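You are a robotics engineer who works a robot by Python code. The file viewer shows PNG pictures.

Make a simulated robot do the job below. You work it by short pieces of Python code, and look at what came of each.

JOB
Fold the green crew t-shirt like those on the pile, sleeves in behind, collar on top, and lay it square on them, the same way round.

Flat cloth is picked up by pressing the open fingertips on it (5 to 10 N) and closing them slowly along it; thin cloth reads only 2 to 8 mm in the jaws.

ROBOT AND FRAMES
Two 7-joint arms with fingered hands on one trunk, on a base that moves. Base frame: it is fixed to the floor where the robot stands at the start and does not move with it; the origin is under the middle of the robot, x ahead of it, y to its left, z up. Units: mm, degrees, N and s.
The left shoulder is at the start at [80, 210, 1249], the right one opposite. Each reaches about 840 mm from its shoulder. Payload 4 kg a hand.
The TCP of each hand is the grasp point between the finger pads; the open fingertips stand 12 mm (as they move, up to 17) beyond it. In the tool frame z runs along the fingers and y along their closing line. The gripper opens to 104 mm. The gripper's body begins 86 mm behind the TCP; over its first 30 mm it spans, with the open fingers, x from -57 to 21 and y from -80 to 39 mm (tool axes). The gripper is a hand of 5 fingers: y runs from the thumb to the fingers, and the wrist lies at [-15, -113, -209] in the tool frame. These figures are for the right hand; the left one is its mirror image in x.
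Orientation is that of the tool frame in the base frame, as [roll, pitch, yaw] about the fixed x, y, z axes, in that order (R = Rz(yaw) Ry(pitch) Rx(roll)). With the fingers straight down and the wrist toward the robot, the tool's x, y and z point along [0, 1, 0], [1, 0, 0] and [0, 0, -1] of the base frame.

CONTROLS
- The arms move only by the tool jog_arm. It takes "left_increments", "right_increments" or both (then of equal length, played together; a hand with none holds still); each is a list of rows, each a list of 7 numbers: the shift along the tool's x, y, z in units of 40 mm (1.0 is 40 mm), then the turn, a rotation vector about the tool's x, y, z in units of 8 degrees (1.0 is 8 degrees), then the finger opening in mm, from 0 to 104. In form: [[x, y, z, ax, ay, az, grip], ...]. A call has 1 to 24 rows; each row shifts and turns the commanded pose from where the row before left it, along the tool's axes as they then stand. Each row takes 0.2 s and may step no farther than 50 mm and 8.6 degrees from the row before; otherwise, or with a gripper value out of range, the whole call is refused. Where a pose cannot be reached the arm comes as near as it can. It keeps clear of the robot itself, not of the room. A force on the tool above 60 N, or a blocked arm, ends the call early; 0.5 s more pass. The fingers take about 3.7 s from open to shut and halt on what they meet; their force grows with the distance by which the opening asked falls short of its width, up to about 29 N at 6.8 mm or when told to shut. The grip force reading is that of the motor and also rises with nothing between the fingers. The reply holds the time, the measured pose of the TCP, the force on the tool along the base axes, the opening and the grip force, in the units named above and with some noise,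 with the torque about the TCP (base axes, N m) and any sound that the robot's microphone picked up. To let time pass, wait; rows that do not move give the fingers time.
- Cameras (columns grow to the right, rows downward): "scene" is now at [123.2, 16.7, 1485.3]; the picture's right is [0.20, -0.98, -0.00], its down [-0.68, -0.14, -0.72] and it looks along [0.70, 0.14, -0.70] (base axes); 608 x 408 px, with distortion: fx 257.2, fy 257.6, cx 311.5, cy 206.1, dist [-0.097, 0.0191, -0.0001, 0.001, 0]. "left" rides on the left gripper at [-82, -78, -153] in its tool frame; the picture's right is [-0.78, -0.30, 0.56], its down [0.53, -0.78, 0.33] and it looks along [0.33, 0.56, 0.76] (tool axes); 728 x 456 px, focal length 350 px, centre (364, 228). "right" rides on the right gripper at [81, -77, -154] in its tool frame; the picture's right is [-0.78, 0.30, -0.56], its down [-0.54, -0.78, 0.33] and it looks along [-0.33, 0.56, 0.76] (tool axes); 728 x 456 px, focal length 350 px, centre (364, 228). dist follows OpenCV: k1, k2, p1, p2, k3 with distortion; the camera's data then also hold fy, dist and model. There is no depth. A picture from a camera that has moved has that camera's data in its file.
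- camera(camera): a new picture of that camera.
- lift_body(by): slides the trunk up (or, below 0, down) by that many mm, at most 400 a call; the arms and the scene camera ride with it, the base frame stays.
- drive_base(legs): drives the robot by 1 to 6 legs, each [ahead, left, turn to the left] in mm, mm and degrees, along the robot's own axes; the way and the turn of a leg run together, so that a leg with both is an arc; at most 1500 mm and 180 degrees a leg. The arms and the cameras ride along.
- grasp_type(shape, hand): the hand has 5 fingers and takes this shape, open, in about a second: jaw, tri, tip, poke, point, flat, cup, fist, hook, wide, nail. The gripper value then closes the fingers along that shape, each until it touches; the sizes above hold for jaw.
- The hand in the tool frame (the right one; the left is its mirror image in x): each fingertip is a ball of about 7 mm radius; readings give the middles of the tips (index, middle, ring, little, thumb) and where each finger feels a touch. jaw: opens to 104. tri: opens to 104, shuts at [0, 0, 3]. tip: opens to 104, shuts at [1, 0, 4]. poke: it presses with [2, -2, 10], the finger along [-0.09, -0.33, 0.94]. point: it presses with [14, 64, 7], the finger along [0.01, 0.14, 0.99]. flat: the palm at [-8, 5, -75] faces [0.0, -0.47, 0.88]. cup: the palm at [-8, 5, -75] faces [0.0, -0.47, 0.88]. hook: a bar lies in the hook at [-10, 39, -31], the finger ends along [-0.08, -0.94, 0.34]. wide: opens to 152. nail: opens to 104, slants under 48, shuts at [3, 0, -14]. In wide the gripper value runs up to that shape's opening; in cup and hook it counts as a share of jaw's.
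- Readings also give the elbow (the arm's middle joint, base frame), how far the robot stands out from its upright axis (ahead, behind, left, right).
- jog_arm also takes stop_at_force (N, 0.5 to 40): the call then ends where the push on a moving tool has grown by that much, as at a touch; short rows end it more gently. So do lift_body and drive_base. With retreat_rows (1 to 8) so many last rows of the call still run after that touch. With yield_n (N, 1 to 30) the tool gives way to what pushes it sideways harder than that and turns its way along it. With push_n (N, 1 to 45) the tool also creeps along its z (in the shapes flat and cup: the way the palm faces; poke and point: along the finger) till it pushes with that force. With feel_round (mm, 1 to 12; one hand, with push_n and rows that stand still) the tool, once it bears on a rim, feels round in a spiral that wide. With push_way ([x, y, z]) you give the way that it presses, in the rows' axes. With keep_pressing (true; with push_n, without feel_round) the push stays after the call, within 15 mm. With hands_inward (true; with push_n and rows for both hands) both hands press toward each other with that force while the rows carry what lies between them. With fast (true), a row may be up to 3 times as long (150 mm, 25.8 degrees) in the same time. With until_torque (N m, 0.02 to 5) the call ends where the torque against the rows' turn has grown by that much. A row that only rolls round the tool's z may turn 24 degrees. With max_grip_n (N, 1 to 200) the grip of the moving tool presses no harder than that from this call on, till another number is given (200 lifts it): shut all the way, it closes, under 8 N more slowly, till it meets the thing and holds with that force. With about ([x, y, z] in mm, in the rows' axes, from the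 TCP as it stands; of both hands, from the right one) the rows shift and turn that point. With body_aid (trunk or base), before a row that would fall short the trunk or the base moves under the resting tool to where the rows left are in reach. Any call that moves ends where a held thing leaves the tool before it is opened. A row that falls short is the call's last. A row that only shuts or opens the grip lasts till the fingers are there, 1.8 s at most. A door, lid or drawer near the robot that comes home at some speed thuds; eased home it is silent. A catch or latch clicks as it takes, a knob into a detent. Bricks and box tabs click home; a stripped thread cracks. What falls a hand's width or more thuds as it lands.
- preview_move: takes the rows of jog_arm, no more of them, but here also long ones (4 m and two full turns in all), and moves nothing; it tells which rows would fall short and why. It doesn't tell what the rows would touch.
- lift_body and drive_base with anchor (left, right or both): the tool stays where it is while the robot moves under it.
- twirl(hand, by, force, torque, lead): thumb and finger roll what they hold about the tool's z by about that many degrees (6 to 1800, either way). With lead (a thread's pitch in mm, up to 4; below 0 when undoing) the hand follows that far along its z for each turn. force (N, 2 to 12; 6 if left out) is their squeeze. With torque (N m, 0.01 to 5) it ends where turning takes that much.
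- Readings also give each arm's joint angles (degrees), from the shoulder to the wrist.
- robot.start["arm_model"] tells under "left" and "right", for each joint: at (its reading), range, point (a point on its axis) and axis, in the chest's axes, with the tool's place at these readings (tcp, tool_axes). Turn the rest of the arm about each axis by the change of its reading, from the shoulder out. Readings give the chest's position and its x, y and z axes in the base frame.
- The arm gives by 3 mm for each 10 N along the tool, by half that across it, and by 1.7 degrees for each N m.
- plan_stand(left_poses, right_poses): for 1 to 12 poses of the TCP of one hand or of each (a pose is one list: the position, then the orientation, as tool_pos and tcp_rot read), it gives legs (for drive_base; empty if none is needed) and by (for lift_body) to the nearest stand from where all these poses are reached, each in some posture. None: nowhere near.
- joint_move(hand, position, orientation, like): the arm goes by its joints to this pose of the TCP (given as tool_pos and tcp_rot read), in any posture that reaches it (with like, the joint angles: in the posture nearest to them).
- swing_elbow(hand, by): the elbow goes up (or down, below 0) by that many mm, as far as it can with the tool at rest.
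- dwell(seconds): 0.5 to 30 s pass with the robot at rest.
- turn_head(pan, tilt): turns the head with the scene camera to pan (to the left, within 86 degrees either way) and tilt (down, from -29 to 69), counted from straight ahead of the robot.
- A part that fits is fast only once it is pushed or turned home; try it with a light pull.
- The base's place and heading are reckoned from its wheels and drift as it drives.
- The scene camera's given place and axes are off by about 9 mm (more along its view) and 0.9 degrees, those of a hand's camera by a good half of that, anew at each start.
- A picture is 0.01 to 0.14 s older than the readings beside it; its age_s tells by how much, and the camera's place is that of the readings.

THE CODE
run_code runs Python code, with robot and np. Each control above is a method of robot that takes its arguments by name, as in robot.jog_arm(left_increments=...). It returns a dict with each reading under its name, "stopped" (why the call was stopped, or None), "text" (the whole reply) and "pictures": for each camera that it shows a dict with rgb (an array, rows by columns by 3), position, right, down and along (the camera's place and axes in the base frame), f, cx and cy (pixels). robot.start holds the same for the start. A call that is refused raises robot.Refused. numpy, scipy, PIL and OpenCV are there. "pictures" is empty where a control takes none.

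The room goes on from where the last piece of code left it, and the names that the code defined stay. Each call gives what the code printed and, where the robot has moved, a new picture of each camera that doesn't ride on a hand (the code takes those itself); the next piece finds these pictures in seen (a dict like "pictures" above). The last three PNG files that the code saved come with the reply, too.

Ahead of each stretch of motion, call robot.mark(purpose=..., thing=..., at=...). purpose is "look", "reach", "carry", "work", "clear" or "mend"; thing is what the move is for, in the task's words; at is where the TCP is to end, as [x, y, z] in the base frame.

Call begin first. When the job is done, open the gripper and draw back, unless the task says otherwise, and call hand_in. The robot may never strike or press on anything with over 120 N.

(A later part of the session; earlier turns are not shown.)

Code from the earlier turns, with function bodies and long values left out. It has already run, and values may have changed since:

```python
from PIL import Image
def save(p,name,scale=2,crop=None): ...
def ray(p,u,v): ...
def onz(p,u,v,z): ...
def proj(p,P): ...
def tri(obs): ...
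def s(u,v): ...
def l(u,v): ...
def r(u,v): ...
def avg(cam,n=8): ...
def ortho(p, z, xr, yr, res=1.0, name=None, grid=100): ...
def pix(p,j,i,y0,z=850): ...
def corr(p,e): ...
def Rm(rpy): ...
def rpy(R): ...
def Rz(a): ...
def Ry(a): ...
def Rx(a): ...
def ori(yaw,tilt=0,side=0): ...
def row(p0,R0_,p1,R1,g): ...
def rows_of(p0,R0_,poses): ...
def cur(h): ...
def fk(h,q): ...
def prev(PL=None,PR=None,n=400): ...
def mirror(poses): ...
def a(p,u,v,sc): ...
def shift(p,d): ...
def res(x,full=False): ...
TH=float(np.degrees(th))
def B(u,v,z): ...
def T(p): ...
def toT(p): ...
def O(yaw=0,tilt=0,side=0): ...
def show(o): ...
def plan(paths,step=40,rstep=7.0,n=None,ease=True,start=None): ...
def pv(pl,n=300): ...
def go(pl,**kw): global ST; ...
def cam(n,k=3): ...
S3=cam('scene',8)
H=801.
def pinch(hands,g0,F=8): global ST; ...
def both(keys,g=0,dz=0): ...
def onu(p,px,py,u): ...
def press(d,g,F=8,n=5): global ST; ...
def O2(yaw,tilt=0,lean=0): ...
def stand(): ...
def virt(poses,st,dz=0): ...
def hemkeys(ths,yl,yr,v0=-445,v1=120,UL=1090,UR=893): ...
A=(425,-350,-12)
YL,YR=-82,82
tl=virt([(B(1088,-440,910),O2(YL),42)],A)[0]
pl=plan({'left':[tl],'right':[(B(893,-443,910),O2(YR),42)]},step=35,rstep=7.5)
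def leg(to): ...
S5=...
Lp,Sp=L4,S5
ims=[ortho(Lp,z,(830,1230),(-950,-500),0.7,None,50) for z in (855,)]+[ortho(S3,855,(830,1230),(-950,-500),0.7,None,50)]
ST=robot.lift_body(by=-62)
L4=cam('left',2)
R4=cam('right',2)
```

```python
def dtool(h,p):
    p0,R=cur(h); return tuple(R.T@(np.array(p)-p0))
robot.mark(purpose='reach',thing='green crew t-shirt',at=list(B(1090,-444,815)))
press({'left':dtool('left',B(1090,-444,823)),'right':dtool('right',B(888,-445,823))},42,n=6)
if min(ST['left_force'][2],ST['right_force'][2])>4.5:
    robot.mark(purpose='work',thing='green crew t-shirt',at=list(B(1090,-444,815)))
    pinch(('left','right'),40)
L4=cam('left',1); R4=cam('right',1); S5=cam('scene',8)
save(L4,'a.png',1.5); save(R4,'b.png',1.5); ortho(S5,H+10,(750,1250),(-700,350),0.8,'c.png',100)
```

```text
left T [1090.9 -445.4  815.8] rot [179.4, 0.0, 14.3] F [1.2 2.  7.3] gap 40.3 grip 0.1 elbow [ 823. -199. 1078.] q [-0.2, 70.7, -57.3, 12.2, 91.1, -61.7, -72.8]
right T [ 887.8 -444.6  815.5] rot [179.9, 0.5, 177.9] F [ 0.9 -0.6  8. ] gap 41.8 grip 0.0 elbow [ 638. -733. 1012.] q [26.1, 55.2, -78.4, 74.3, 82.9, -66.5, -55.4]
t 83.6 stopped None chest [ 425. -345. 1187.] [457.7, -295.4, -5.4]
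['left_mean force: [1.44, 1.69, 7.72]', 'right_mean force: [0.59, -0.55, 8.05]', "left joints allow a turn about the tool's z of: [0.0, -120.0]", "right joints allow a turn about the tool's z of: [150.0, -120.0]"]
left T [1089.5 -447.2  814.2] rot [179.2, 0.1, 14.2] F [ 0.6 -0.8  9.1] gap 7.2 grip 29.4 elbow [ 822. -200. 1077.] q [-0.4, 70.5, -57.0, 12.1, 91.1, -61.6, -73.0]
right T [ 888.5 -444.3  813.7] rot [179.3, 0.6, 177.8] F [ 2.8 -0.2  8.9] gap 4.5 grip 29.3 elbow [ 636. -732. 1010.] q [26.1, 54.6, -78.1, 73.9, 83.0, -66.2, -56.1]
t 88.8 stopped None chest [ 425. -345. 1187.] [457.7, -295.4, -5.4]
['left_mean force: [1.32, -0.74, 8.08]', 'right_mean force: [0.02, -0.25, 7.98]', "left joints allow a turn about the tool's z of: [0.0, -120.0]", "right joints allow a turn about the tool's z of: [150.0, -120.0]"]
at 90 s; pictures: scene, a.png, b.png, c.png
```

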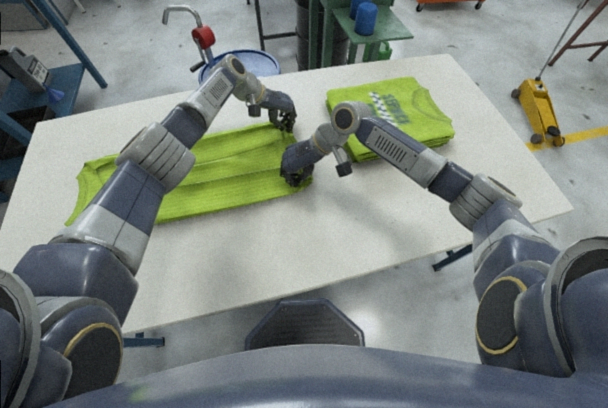

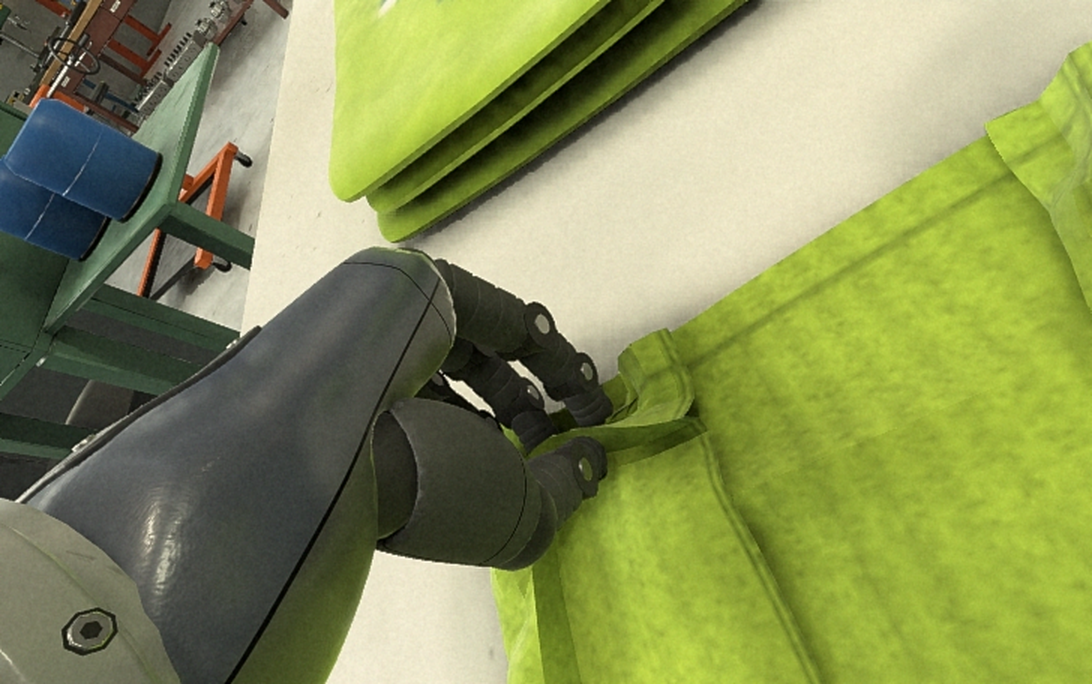

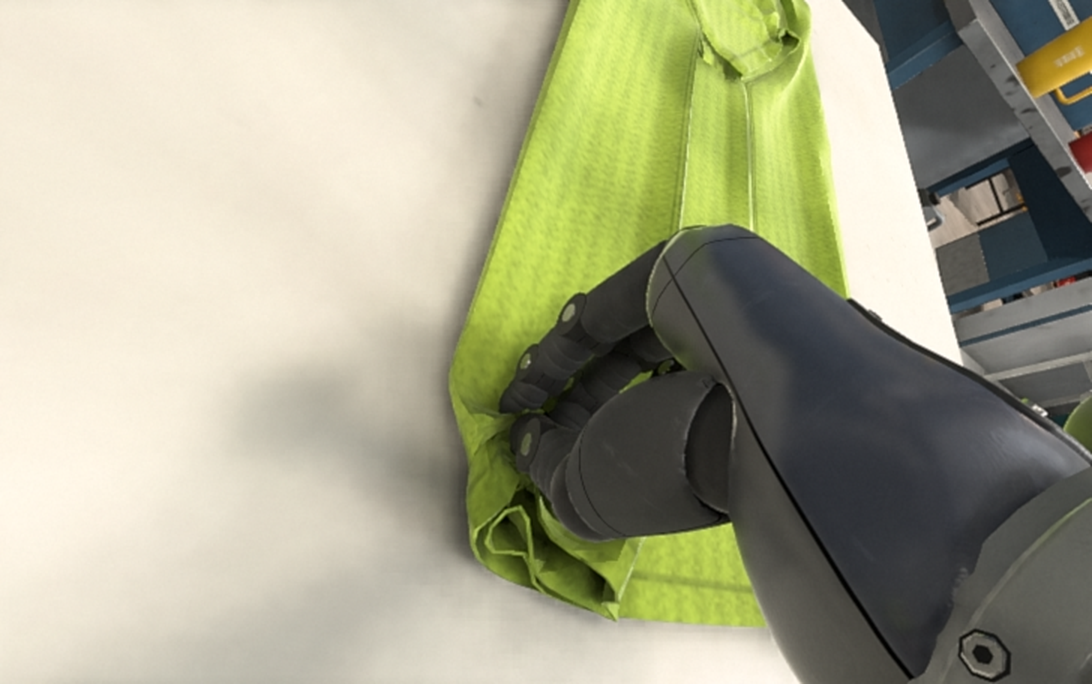

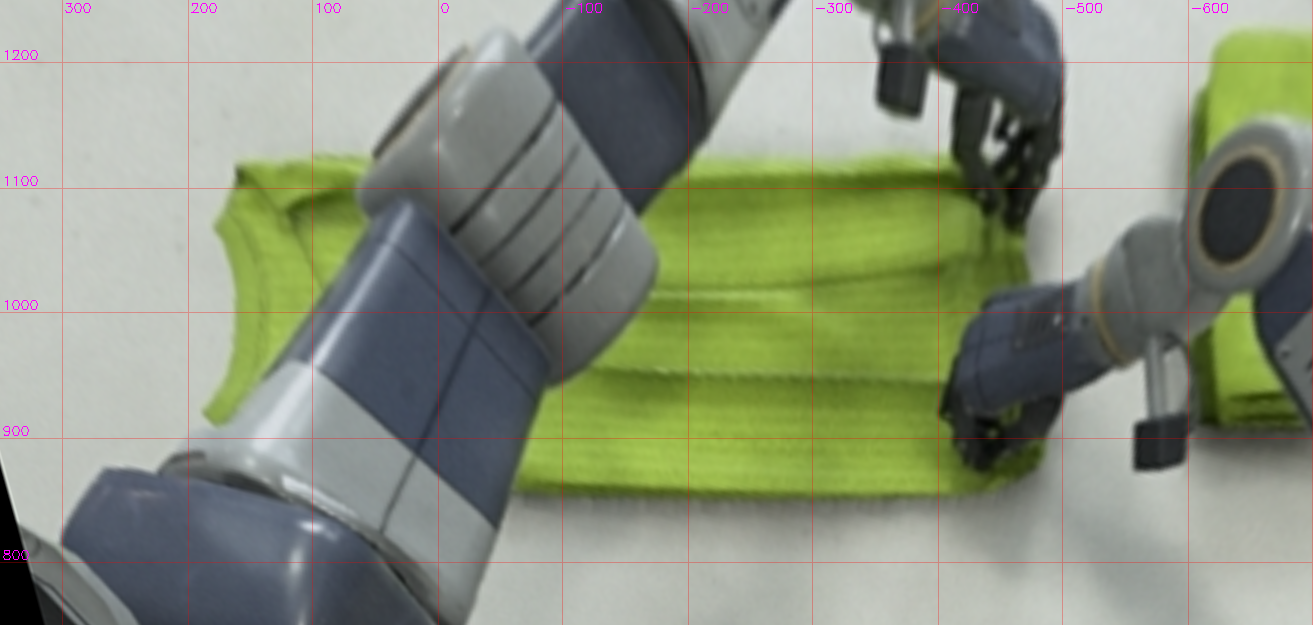

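```python
V0,V1=-446,100
def hemkeys(ths,UL=1090,UR=888,hh=225):
    kl=[];kr=[]; c=(V0+V1)/2; r=(V1-V0)/2
    for th_ in ths:
        t=np.radians(th_); f=th_/180; v=c-r*np.cos(t); z=817+hh*np.sin(t)+30*f
        kl.append((B(UL,v,z),O2(YL,25*f,10*f),0)); kr.append((B(UR,v,z),O2(YR,-25*f,0),0))
    return kl,kr
kl,kr=hemkeys((10,22))
pl=plan({'left':kl,'right':kr},step=22)
print(len(pl['left']),pv(pl))
robot.mark(purpose='work',thing='green crew t-shirt',at=list(B(1090,V1,847)))
go(pl)
L4=cam('left',1); R4=cam('right',1); S5=cam('scene',8)
save(L4,'a.png',1.5); save(R4,'b.png',1.5); save(S5,'c.png',5,(150,40,450,240))
```

```text
7 every row is in reach
left T [1090.1 -424.6  898.8] rot [177.2, -0.8, 14.7] F [ 1.5 -0.8 -0.8] gap 3.8 grip 28.9 elbow [ 827. -140. 1082.] q [12.0, 71.8, -57.9, 35.2, 86.2, -68.1, -58.8]
right T [ 888.2 -426.7  900.2] rot [-176.6, -0.2, 178.8] F [ 1.  -0.7 -1.3] gap 2.4 grip 29.1 elbow [ 674. -731. 1057.] q [21.2, 65.6, -74.0, 79.4, 85.3, -74.8, -43.1]
t 92.5 stopped None chest [ 428. -346. 1186.] [457.7, -295.5, -5.4]
["left joints allow a turn about the tool's z of: [20.0, -140.0]", "right joints allow a turn about the tool's z of: [210.0, -120.0]"]
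at 93 s; pictures: scene, a.png, b.png, c.png
```

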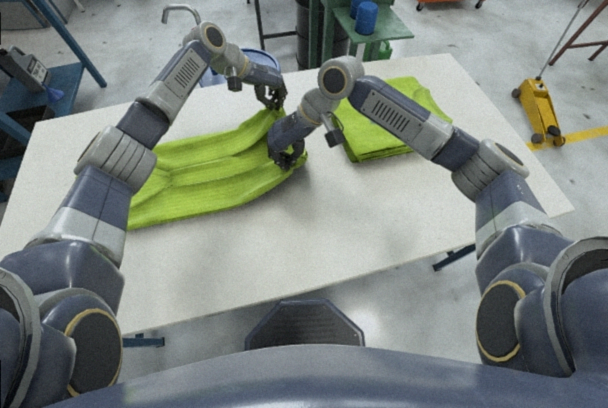

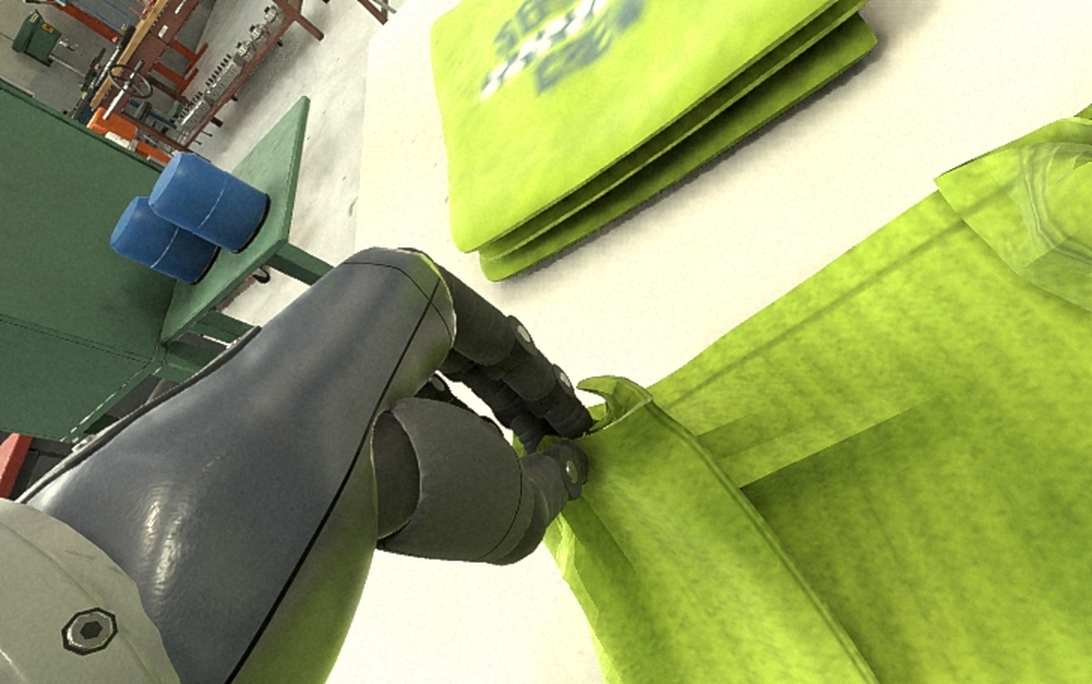

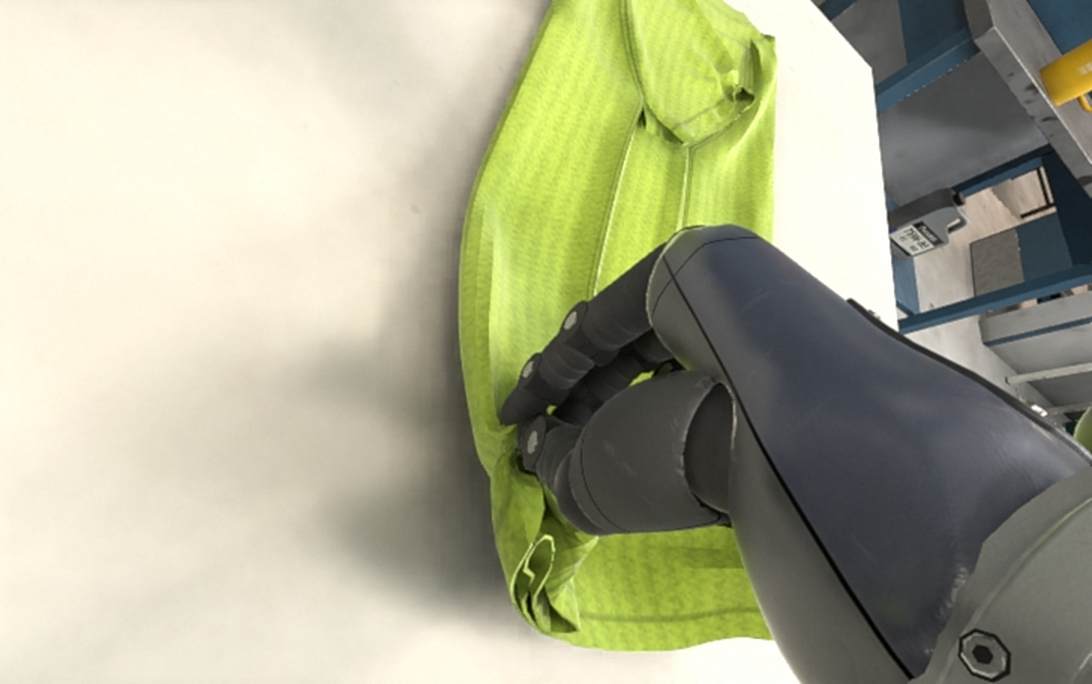

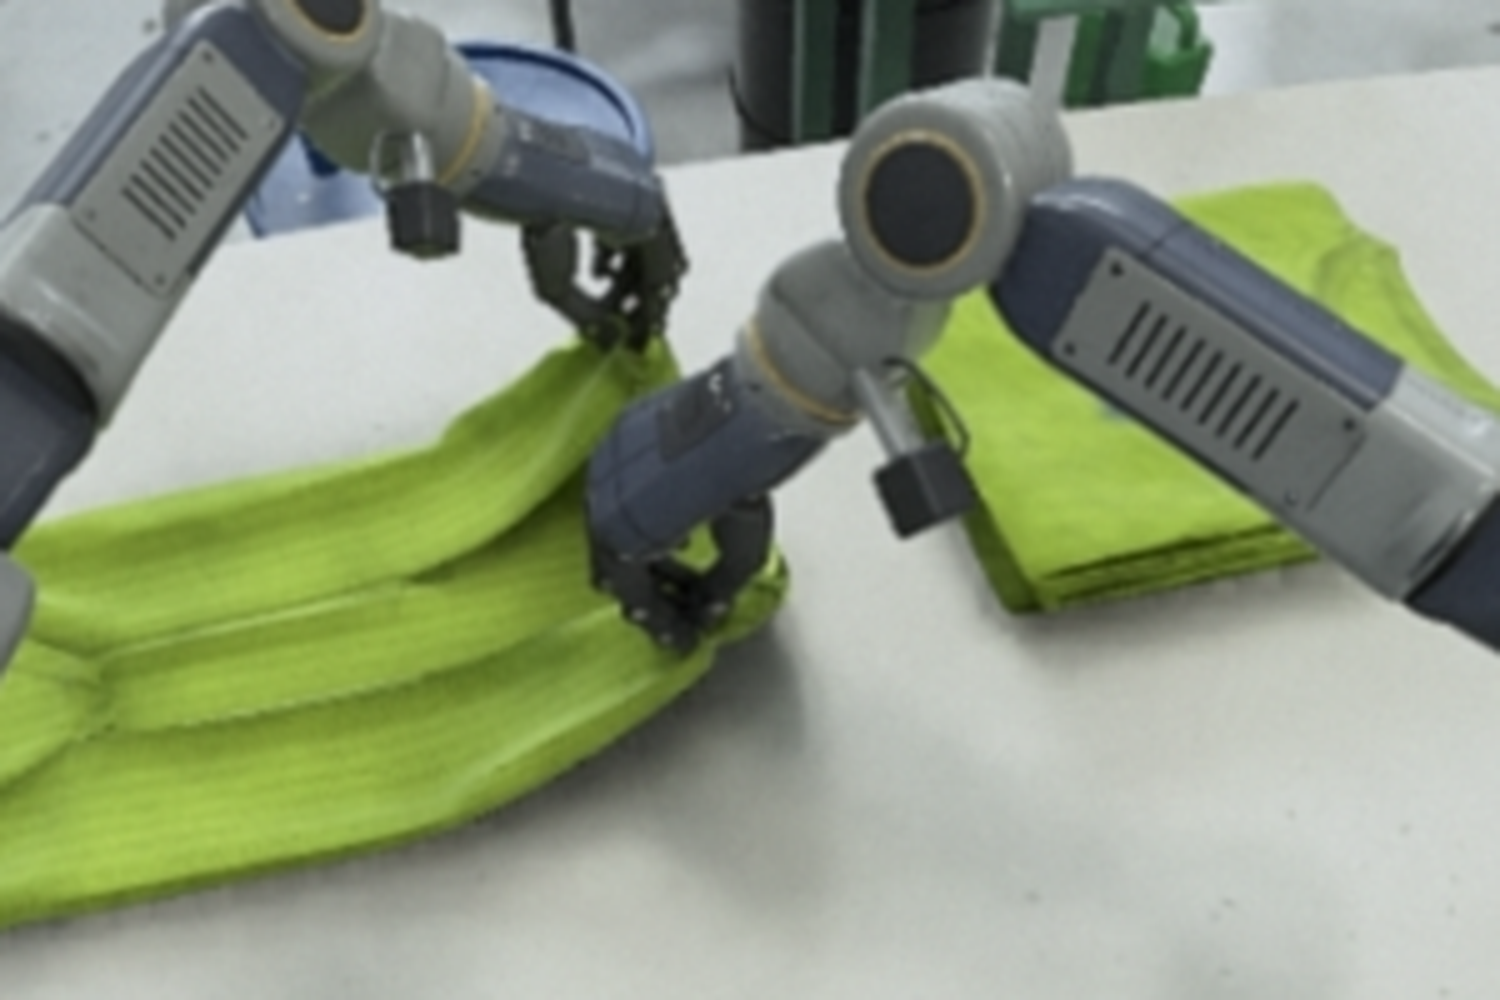

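```python
def hk(v,z,t,ll=0,lr=0,g=0,UL=1093,UR=885,yl=YL,yr=YR): return (B(UL,v,z),O2(yl,t,ll),g),(B(UR,v,z),O2(yr,-t,lr),g)
def two(ks): return {'left':[k[0] for k in ks],'right':[k[1] for k in ks]}
first=two([hk(-390,960,8,2),hk(-355,985,12,4,2)])
for vr in (-30,-10):
    A2=(428,vr,-12); dv=vr+345.6
    sec=two([hk(-355+dv,985,12,4,2),hk(35,915,24,8,6),hk(100,850,35,10,10),hk(160,850,28,10,10),hk(150,920,15,8,8),hk(-130,900,0,0,0),hk(-140,815,0,0,0,UL=1090)])
    pl=plan({h:first[h]+virt(sec[h],A2) for h in first},step=60,rstep=25,ease=False)
    print(vr,len(pl['left']),pv(pl,200))
```

```text
-30 15 every row is in reach
-10 14 every row is in reach
at 93 s; pictures: scene
```

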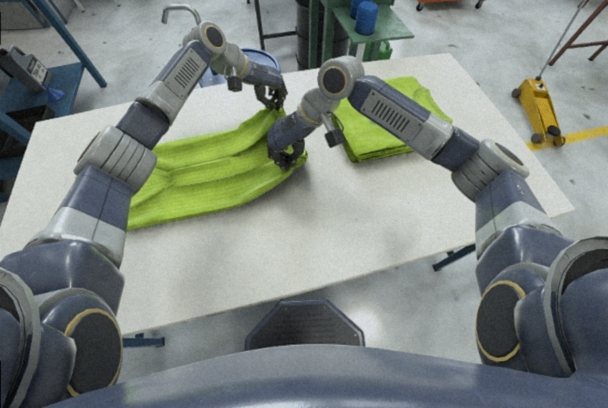

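```python
pl=plan(first,step=22); print(len(pl['left']),pv(pl))
go(pl)
if not ST['stopped']:
    lg=leg((425,-28,stand()[2])); print(lg)
    ST=robot.drive_base(legs=[lg]); show(ST); print(stand())
L4=cam('left',1); R4=cam('right',1); S5=cam('scene',8)
save(L4,'a.png',1.5); save(R4,'b.png',1.5); save(S5,'c.png',4,(100,30,480,280))
```

```text
8 every row is in reach
left T [1092.8 -354.4  985.1] rot [167.7, -4.2, 14.2] F [-0.2 -2.3 -2.3] gap 3.8 grip 29.2 elbow [ 814.  -68. 1083.] q [27.2, 72.1, -53.0, 50.3, 91.5, -74.2, -60.7]
right T [ 885.2 -355.2  984.6] rot [-168.2, 1.8, 178.3] F [ 0.7 -0.8 -0.2] gap 2.2 grip 28.8 elbow [ 733. -673. 1130.] q [5.3, 80.3, -71.4, 76.7, 85.0, -81.9, -25.7]
t 95.0 stopped None chest [ 428. -345. 1187.] [457.7, -295.5, -5.4]
["left joints allow a turn about the tool's z of: [30.0, -180.0]", "right joints allow a turn about the tool's z of: [180.0, -70.0]"]
[-61.86971722429721, 311.577519790205, 0.0]
left T [1097.   -44.7  985.1] rot [167.7, -4.2, 14.2] F [ 1.2 -0.1 -0.9] gap 3.8 grip 29.3 elbow [ 818.  242. 1083.] q [27.2, 72.1, -53.0, 50.3, 91.5, -74.2, -60.7]
right T [889.  -44.9 984.7] rot [-168.2, 1.8, 178.2] F [ 1.   0.1 -0.2] gap 2.2 grip 29.0 elbow [ 737. -363. 1130.] q [5.2, 80.3, -71.4, 76.7, 85.0, -81.9, -25.7]
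t 97.8 stopped None chest [ 432.  -34. 1187.] [431.9, 10.5, -5.7]
[430.29184222 -38.68837709 -12.23041382]
at 98 s; pictures: scene, a.png, b.png, c.png
```

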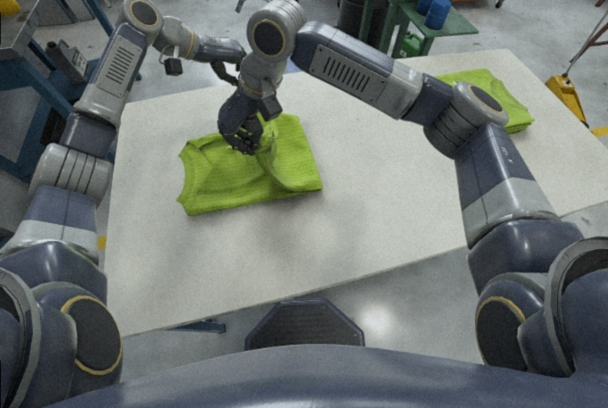

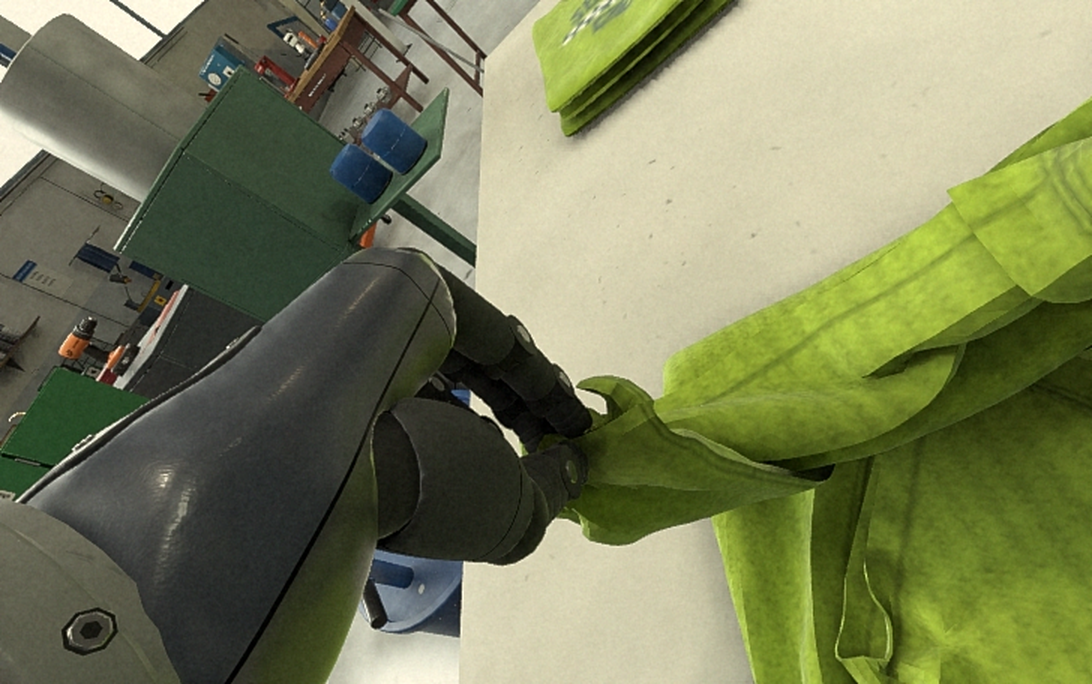

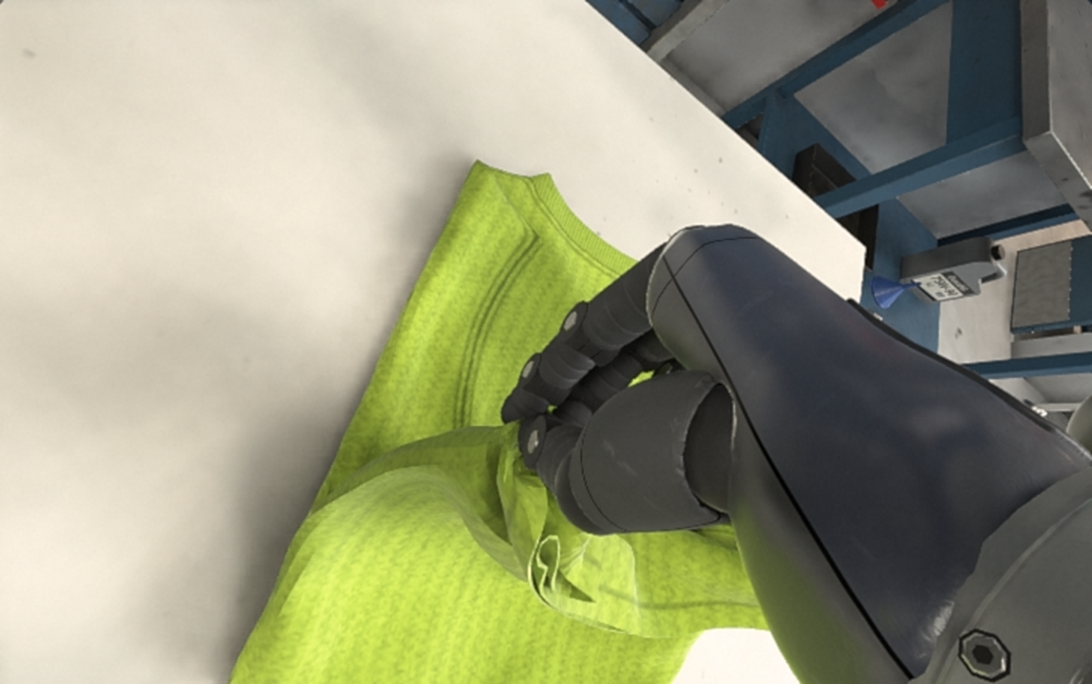

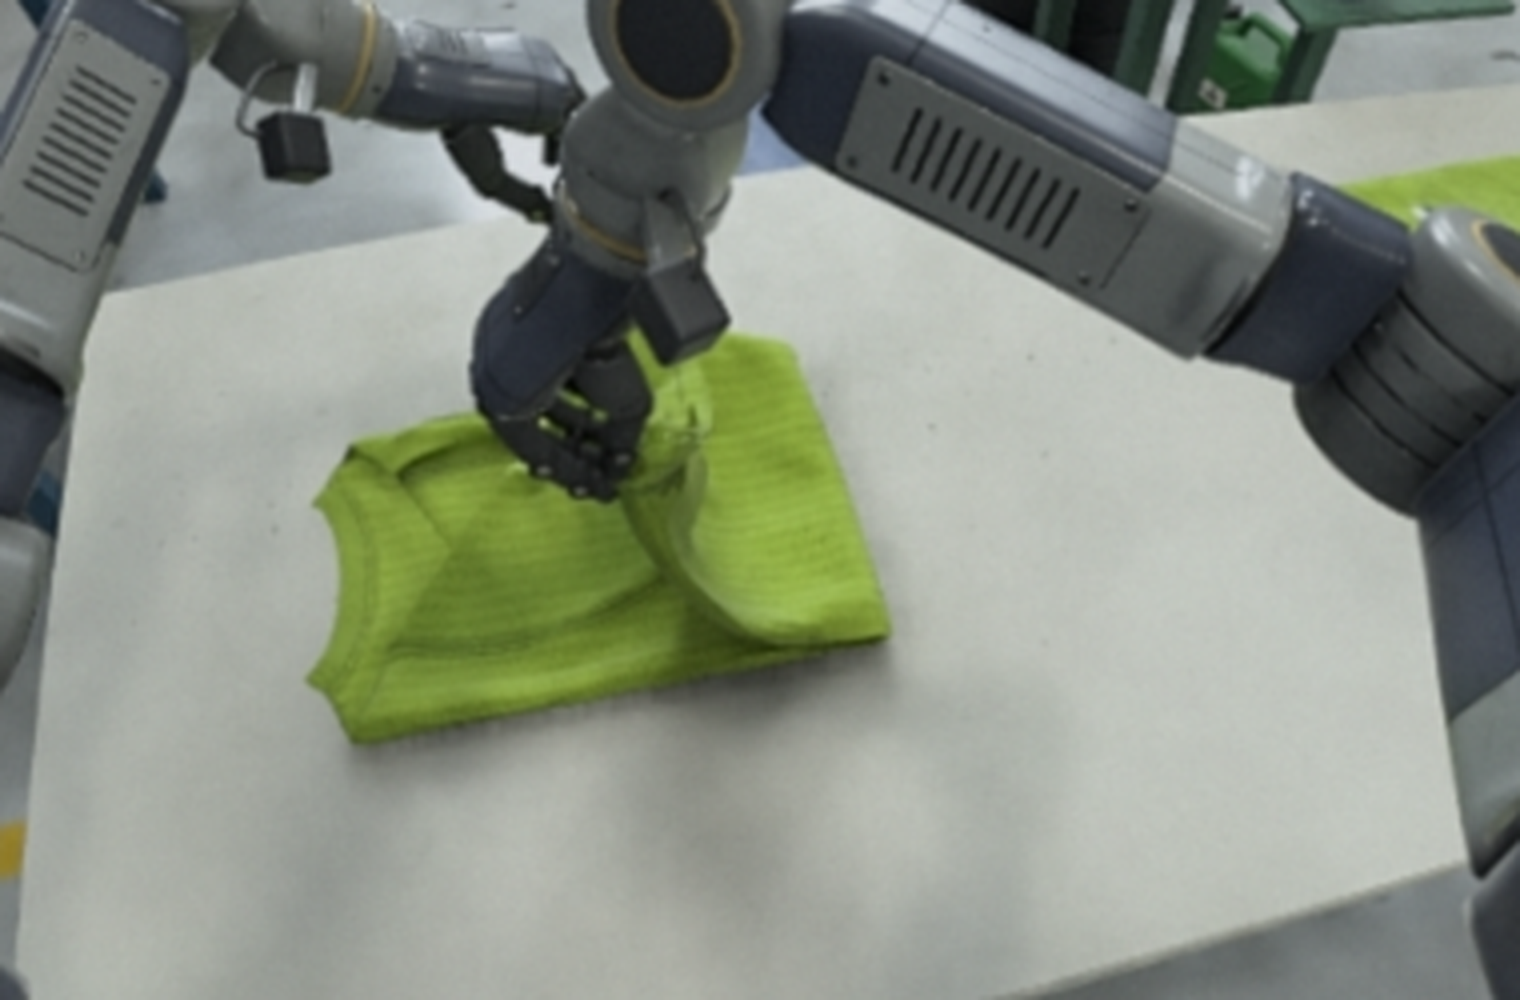

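```python
ortho(S5,H+10,(750,1250),(-400,350),0.6,'c.png',50)
ortho(S5,H,(550,1400),(-1250,450),1.2,'b.png',100)
```

```text
at 98 s; pictures: c.png, b.png
```

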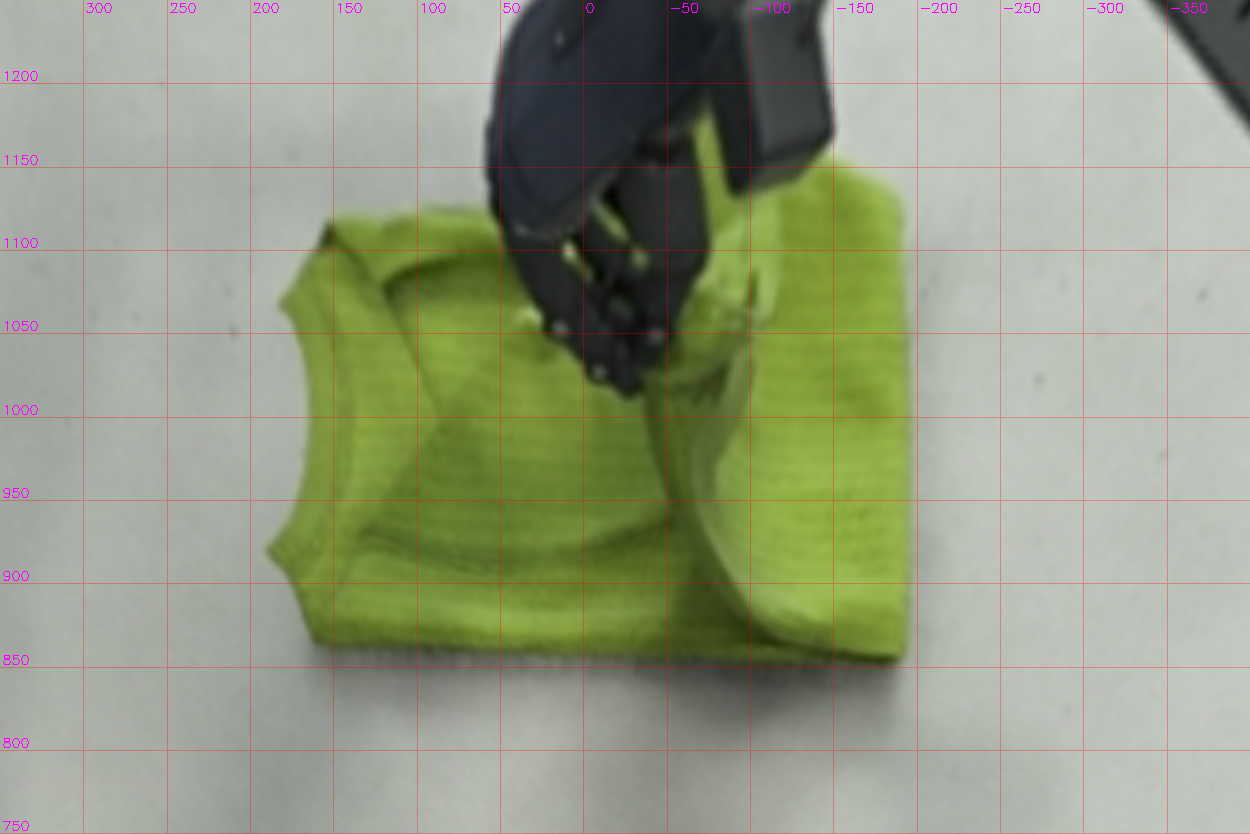

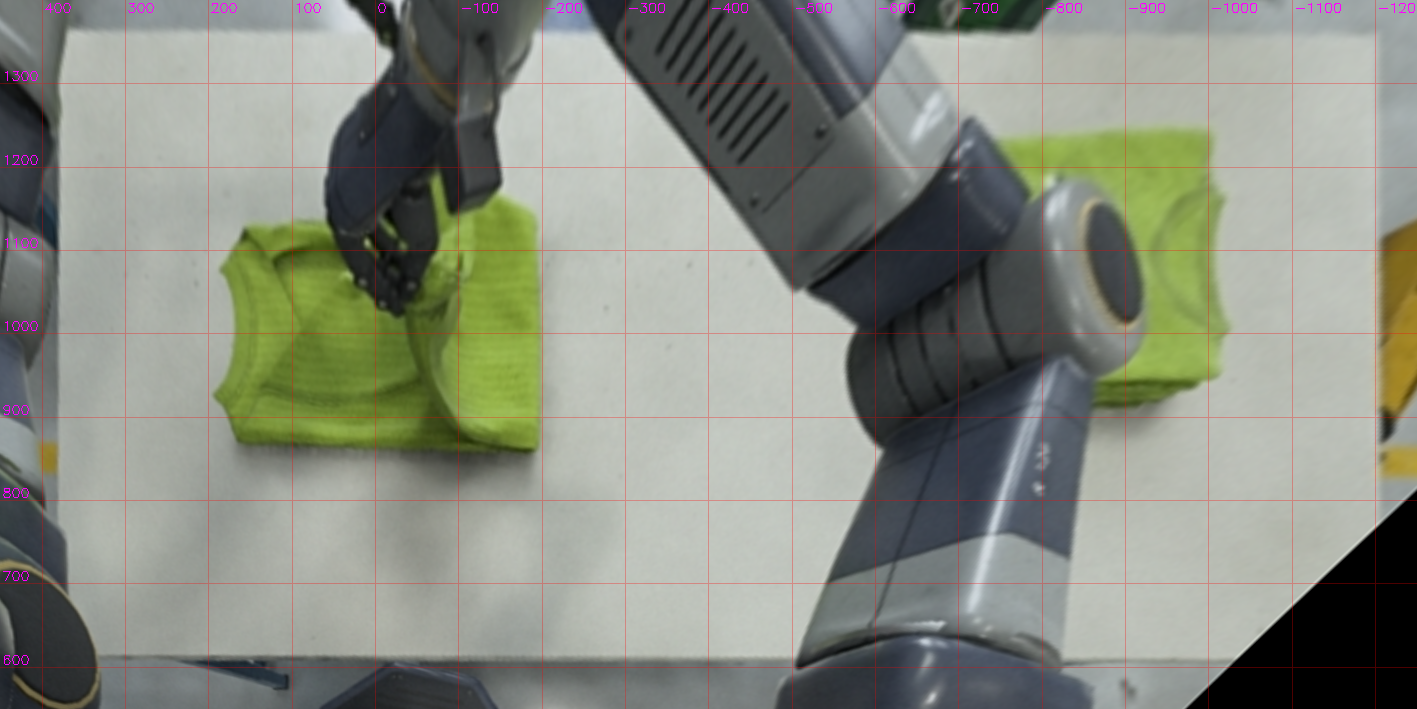

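```python
pl=plan(two([hk(10,955,19,6,4,UL=1096,UR=886),hk(62,905,27,8,7,UL=1097,UR=886),hk(98,862,33,10,10,UL=1097,UR=886)]),step=22)
print(len(pl['left']),pv(pl))
go(pl)
L4=cam('left',1); R4=cam('right',1); S5=cam('scene',8)
save(L4,'a.png',1.5); save(R4,'b.png',1.5); ortho(S5,H+14,(750,1250),(-400,350),0.6,'c.png',50)
```

```text
12 every row is in reach
left T [1097.2   96.1  862.4] rot [145.7, -9.8, 14.6] F [ 0.4 -1.7  0. ] gap 3.5 grip 29.2 elbow [ 764.  272. 1012.] q [38.2, 57.3, -40.0, 27.8, 105.6, -83.8, -109.2]
right T [885.9  97.6 863.4] rot [-148.6, 9.8, 178.5] F [ 0.1 -2.2  0.9] gap 2.1 grip 29.1 elbow [ 740. -163. 1125.] q [-34.6, 78.4, -84.4, 40.6, 70.5, -76.3, -18.2]
t 101.1 stopped None chest [ 432.  -34. 1187.] [431.9, 10.6, -5.8]
["left joints allow a turn about the tool's z of: [10.0, -100.0]", "right joints allow a turn about the tool's z of: [60.0, -20.0]"]
at 101 s; pictures: scene, a.png, b.png, c.png
```

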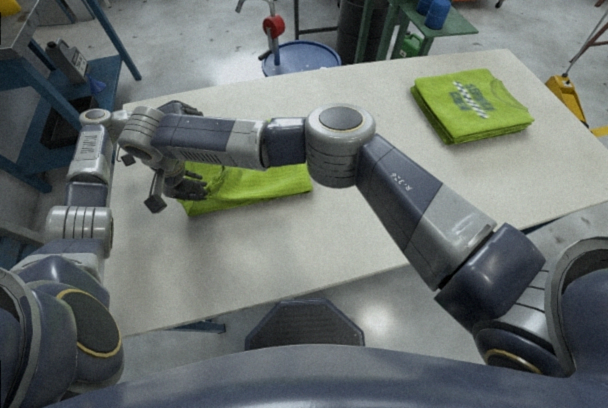

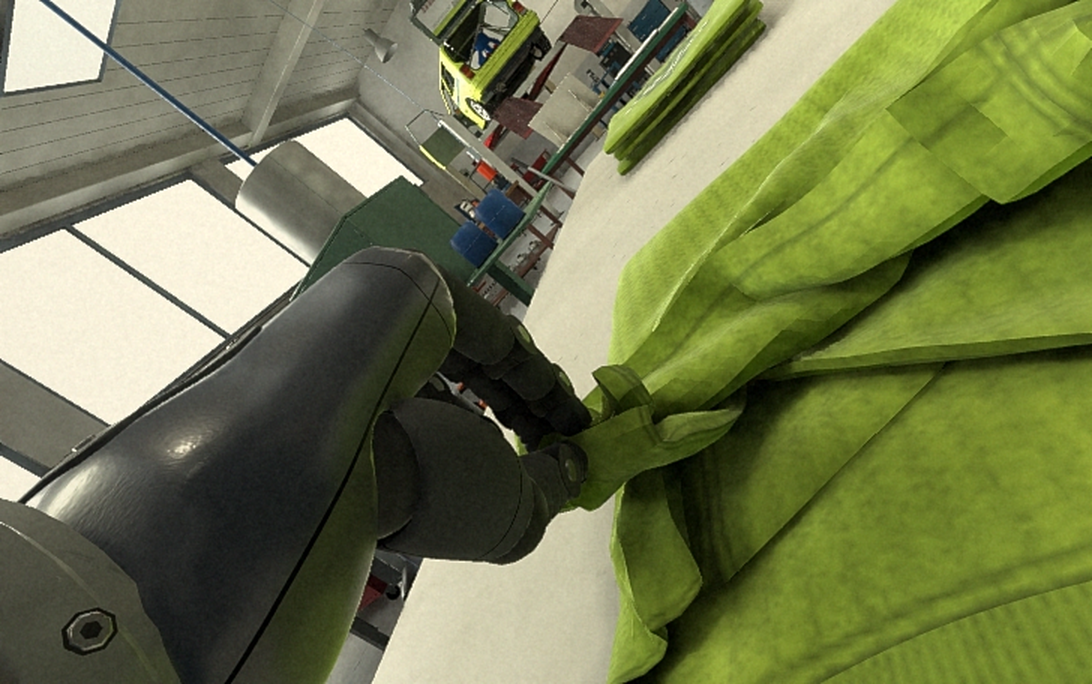

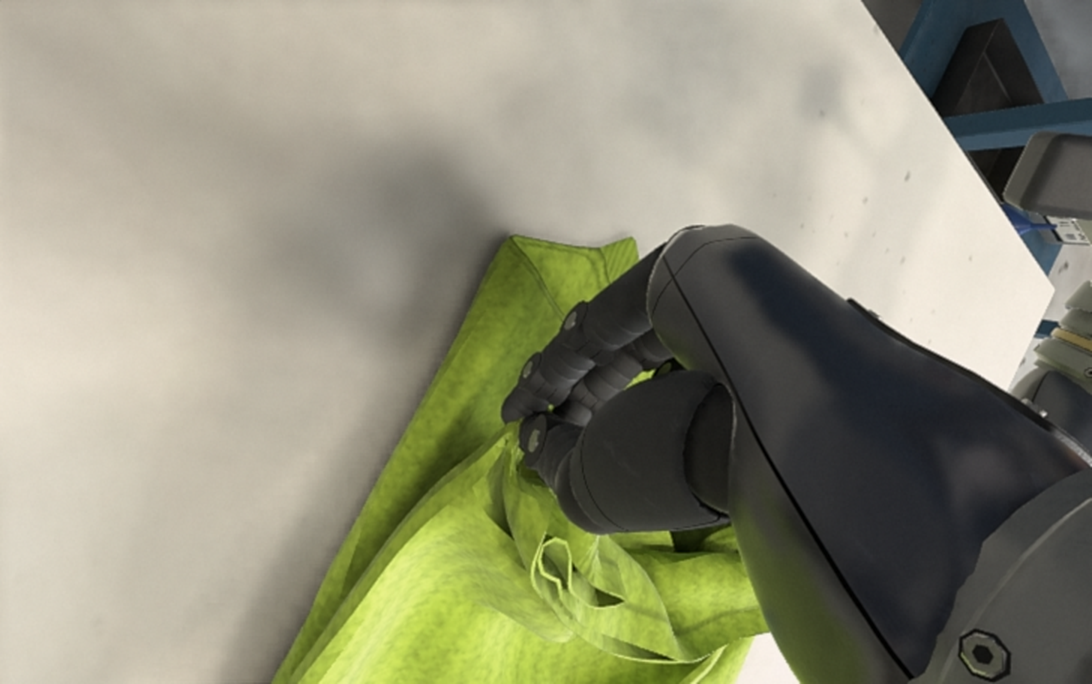

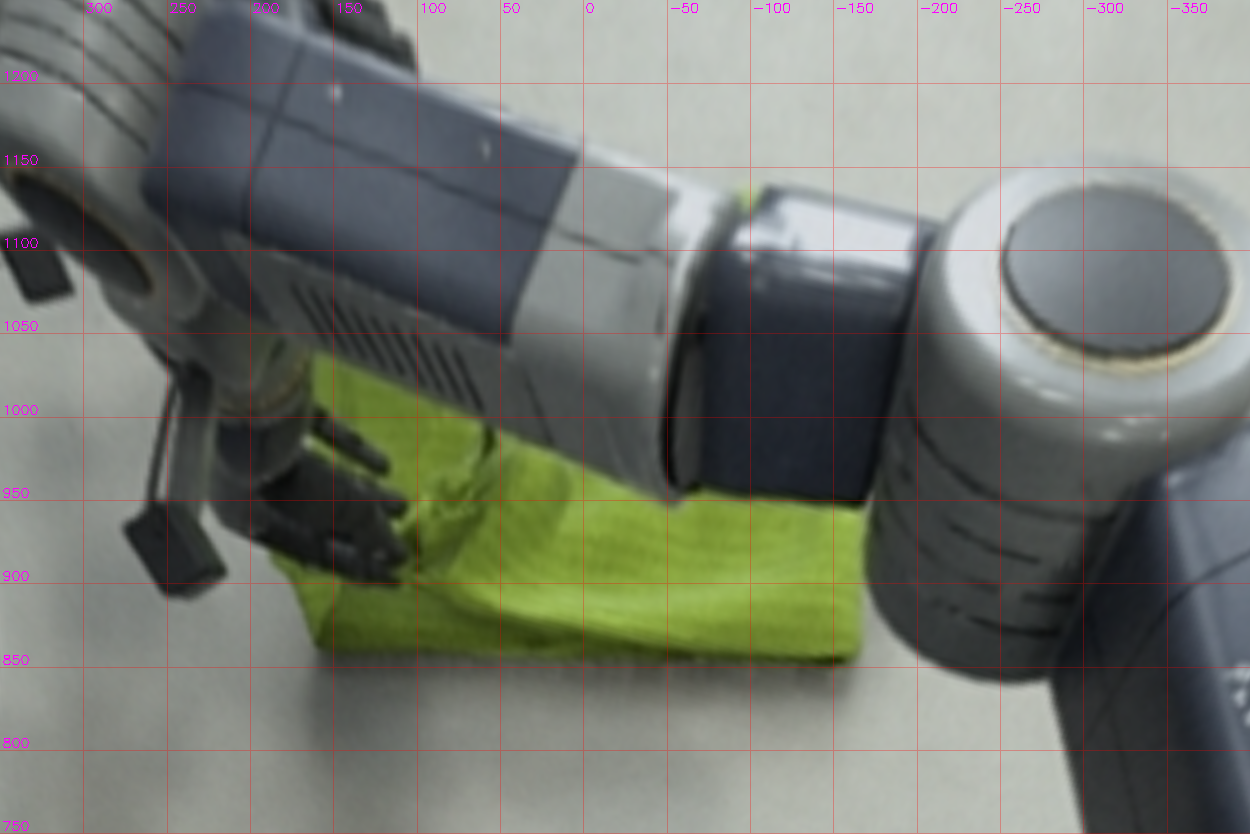

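```python
pl=plan(two([hk(116,843,36,10,10,UL=1098,UR=884)]),n=3,ease=False)
p2=two([hk(118,842,36,10,10,g=10,UL=1098,UR=884),hk(122,842,35,10,10,g=18,UL=1098,UR=884),hk(127,842,34,10,10,g=24,UL=1098,UR=884),hk(133,843,32,10,10,g=30,UL=1098,UR=884),hk(140,845,30,10,10,g=34,UL=1097,UR=884),hk(150,852,27,10,10,g=36,UL=1097,UR=884),hk(156,868,22,10,10,g=38,UL=1096,UR=884),hk(150,890,16,9,8,g=40,UL=1095,UR=885),hk(132,908,10,7,6,g=42,UL=1094,UR=886),hk(105,920,5,5,4,g=44,UL=1093,UR=887),hk(75,925,2,3,2,g=46,UL=1092,UR=888),hk(48,926,0,1,1,g=48,UL=1091,UR=888),hk(30,926,0,0,0,g=50,UL=1090,UR=888),hk(22,926,0,0,0,g=50,UL=1090,UR=888)])
pl={h:pl[h]+p2[h] for h in pl}
print(len(pl['left']),pv(pl))
if 'every row' in pv(pl):
    robot.mark(purpose='clear',thing='green crew t-shirt',at=list(B(1090,22,926)))
    go(pl)
    L4=cam('left',1); R4=cam('right',1); S5=cam('scene',8)
    save(L4,'a.png',1.5); save(R4,'b.png',1.5); ortho(S5,H+14,(750,1250),(-400,350),0.6,'c.png',50)
```

```text
17 every row is in reach
left T [1089.4   21.6  926.7] rot [179.9, -0.3, 14.5] F [ 1.4  1.4 -1. ] gap 49.4 grip 0.1 elbow [ 813.  255. 1082.] q [29.8, 71.5, -57.6, 46.4, 86.4, -80.1, -62.0]
right T [887.9  21.9 925.7] rot [180.0, 0.3, 178.2] F [-0.7  0.1  0. ] gap 48.8 grip 0.0 elbow [ 728. -345. 1079.] q [2.1, 70.1, -73.5, 74.4, 82.6, -66.2, -28.8]
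t 105.0 stopped None chest [ 432.  -35. 1187.] [431.9, 10.6, -5.8]
["left joints allow a turn about the tool's z of: [30.0, -180.0]", "right joints allow a turn about the tool's z of: [170.0, -80.0]"]
at 105 s; pictures: scene, a.png, b.png, c.png
```

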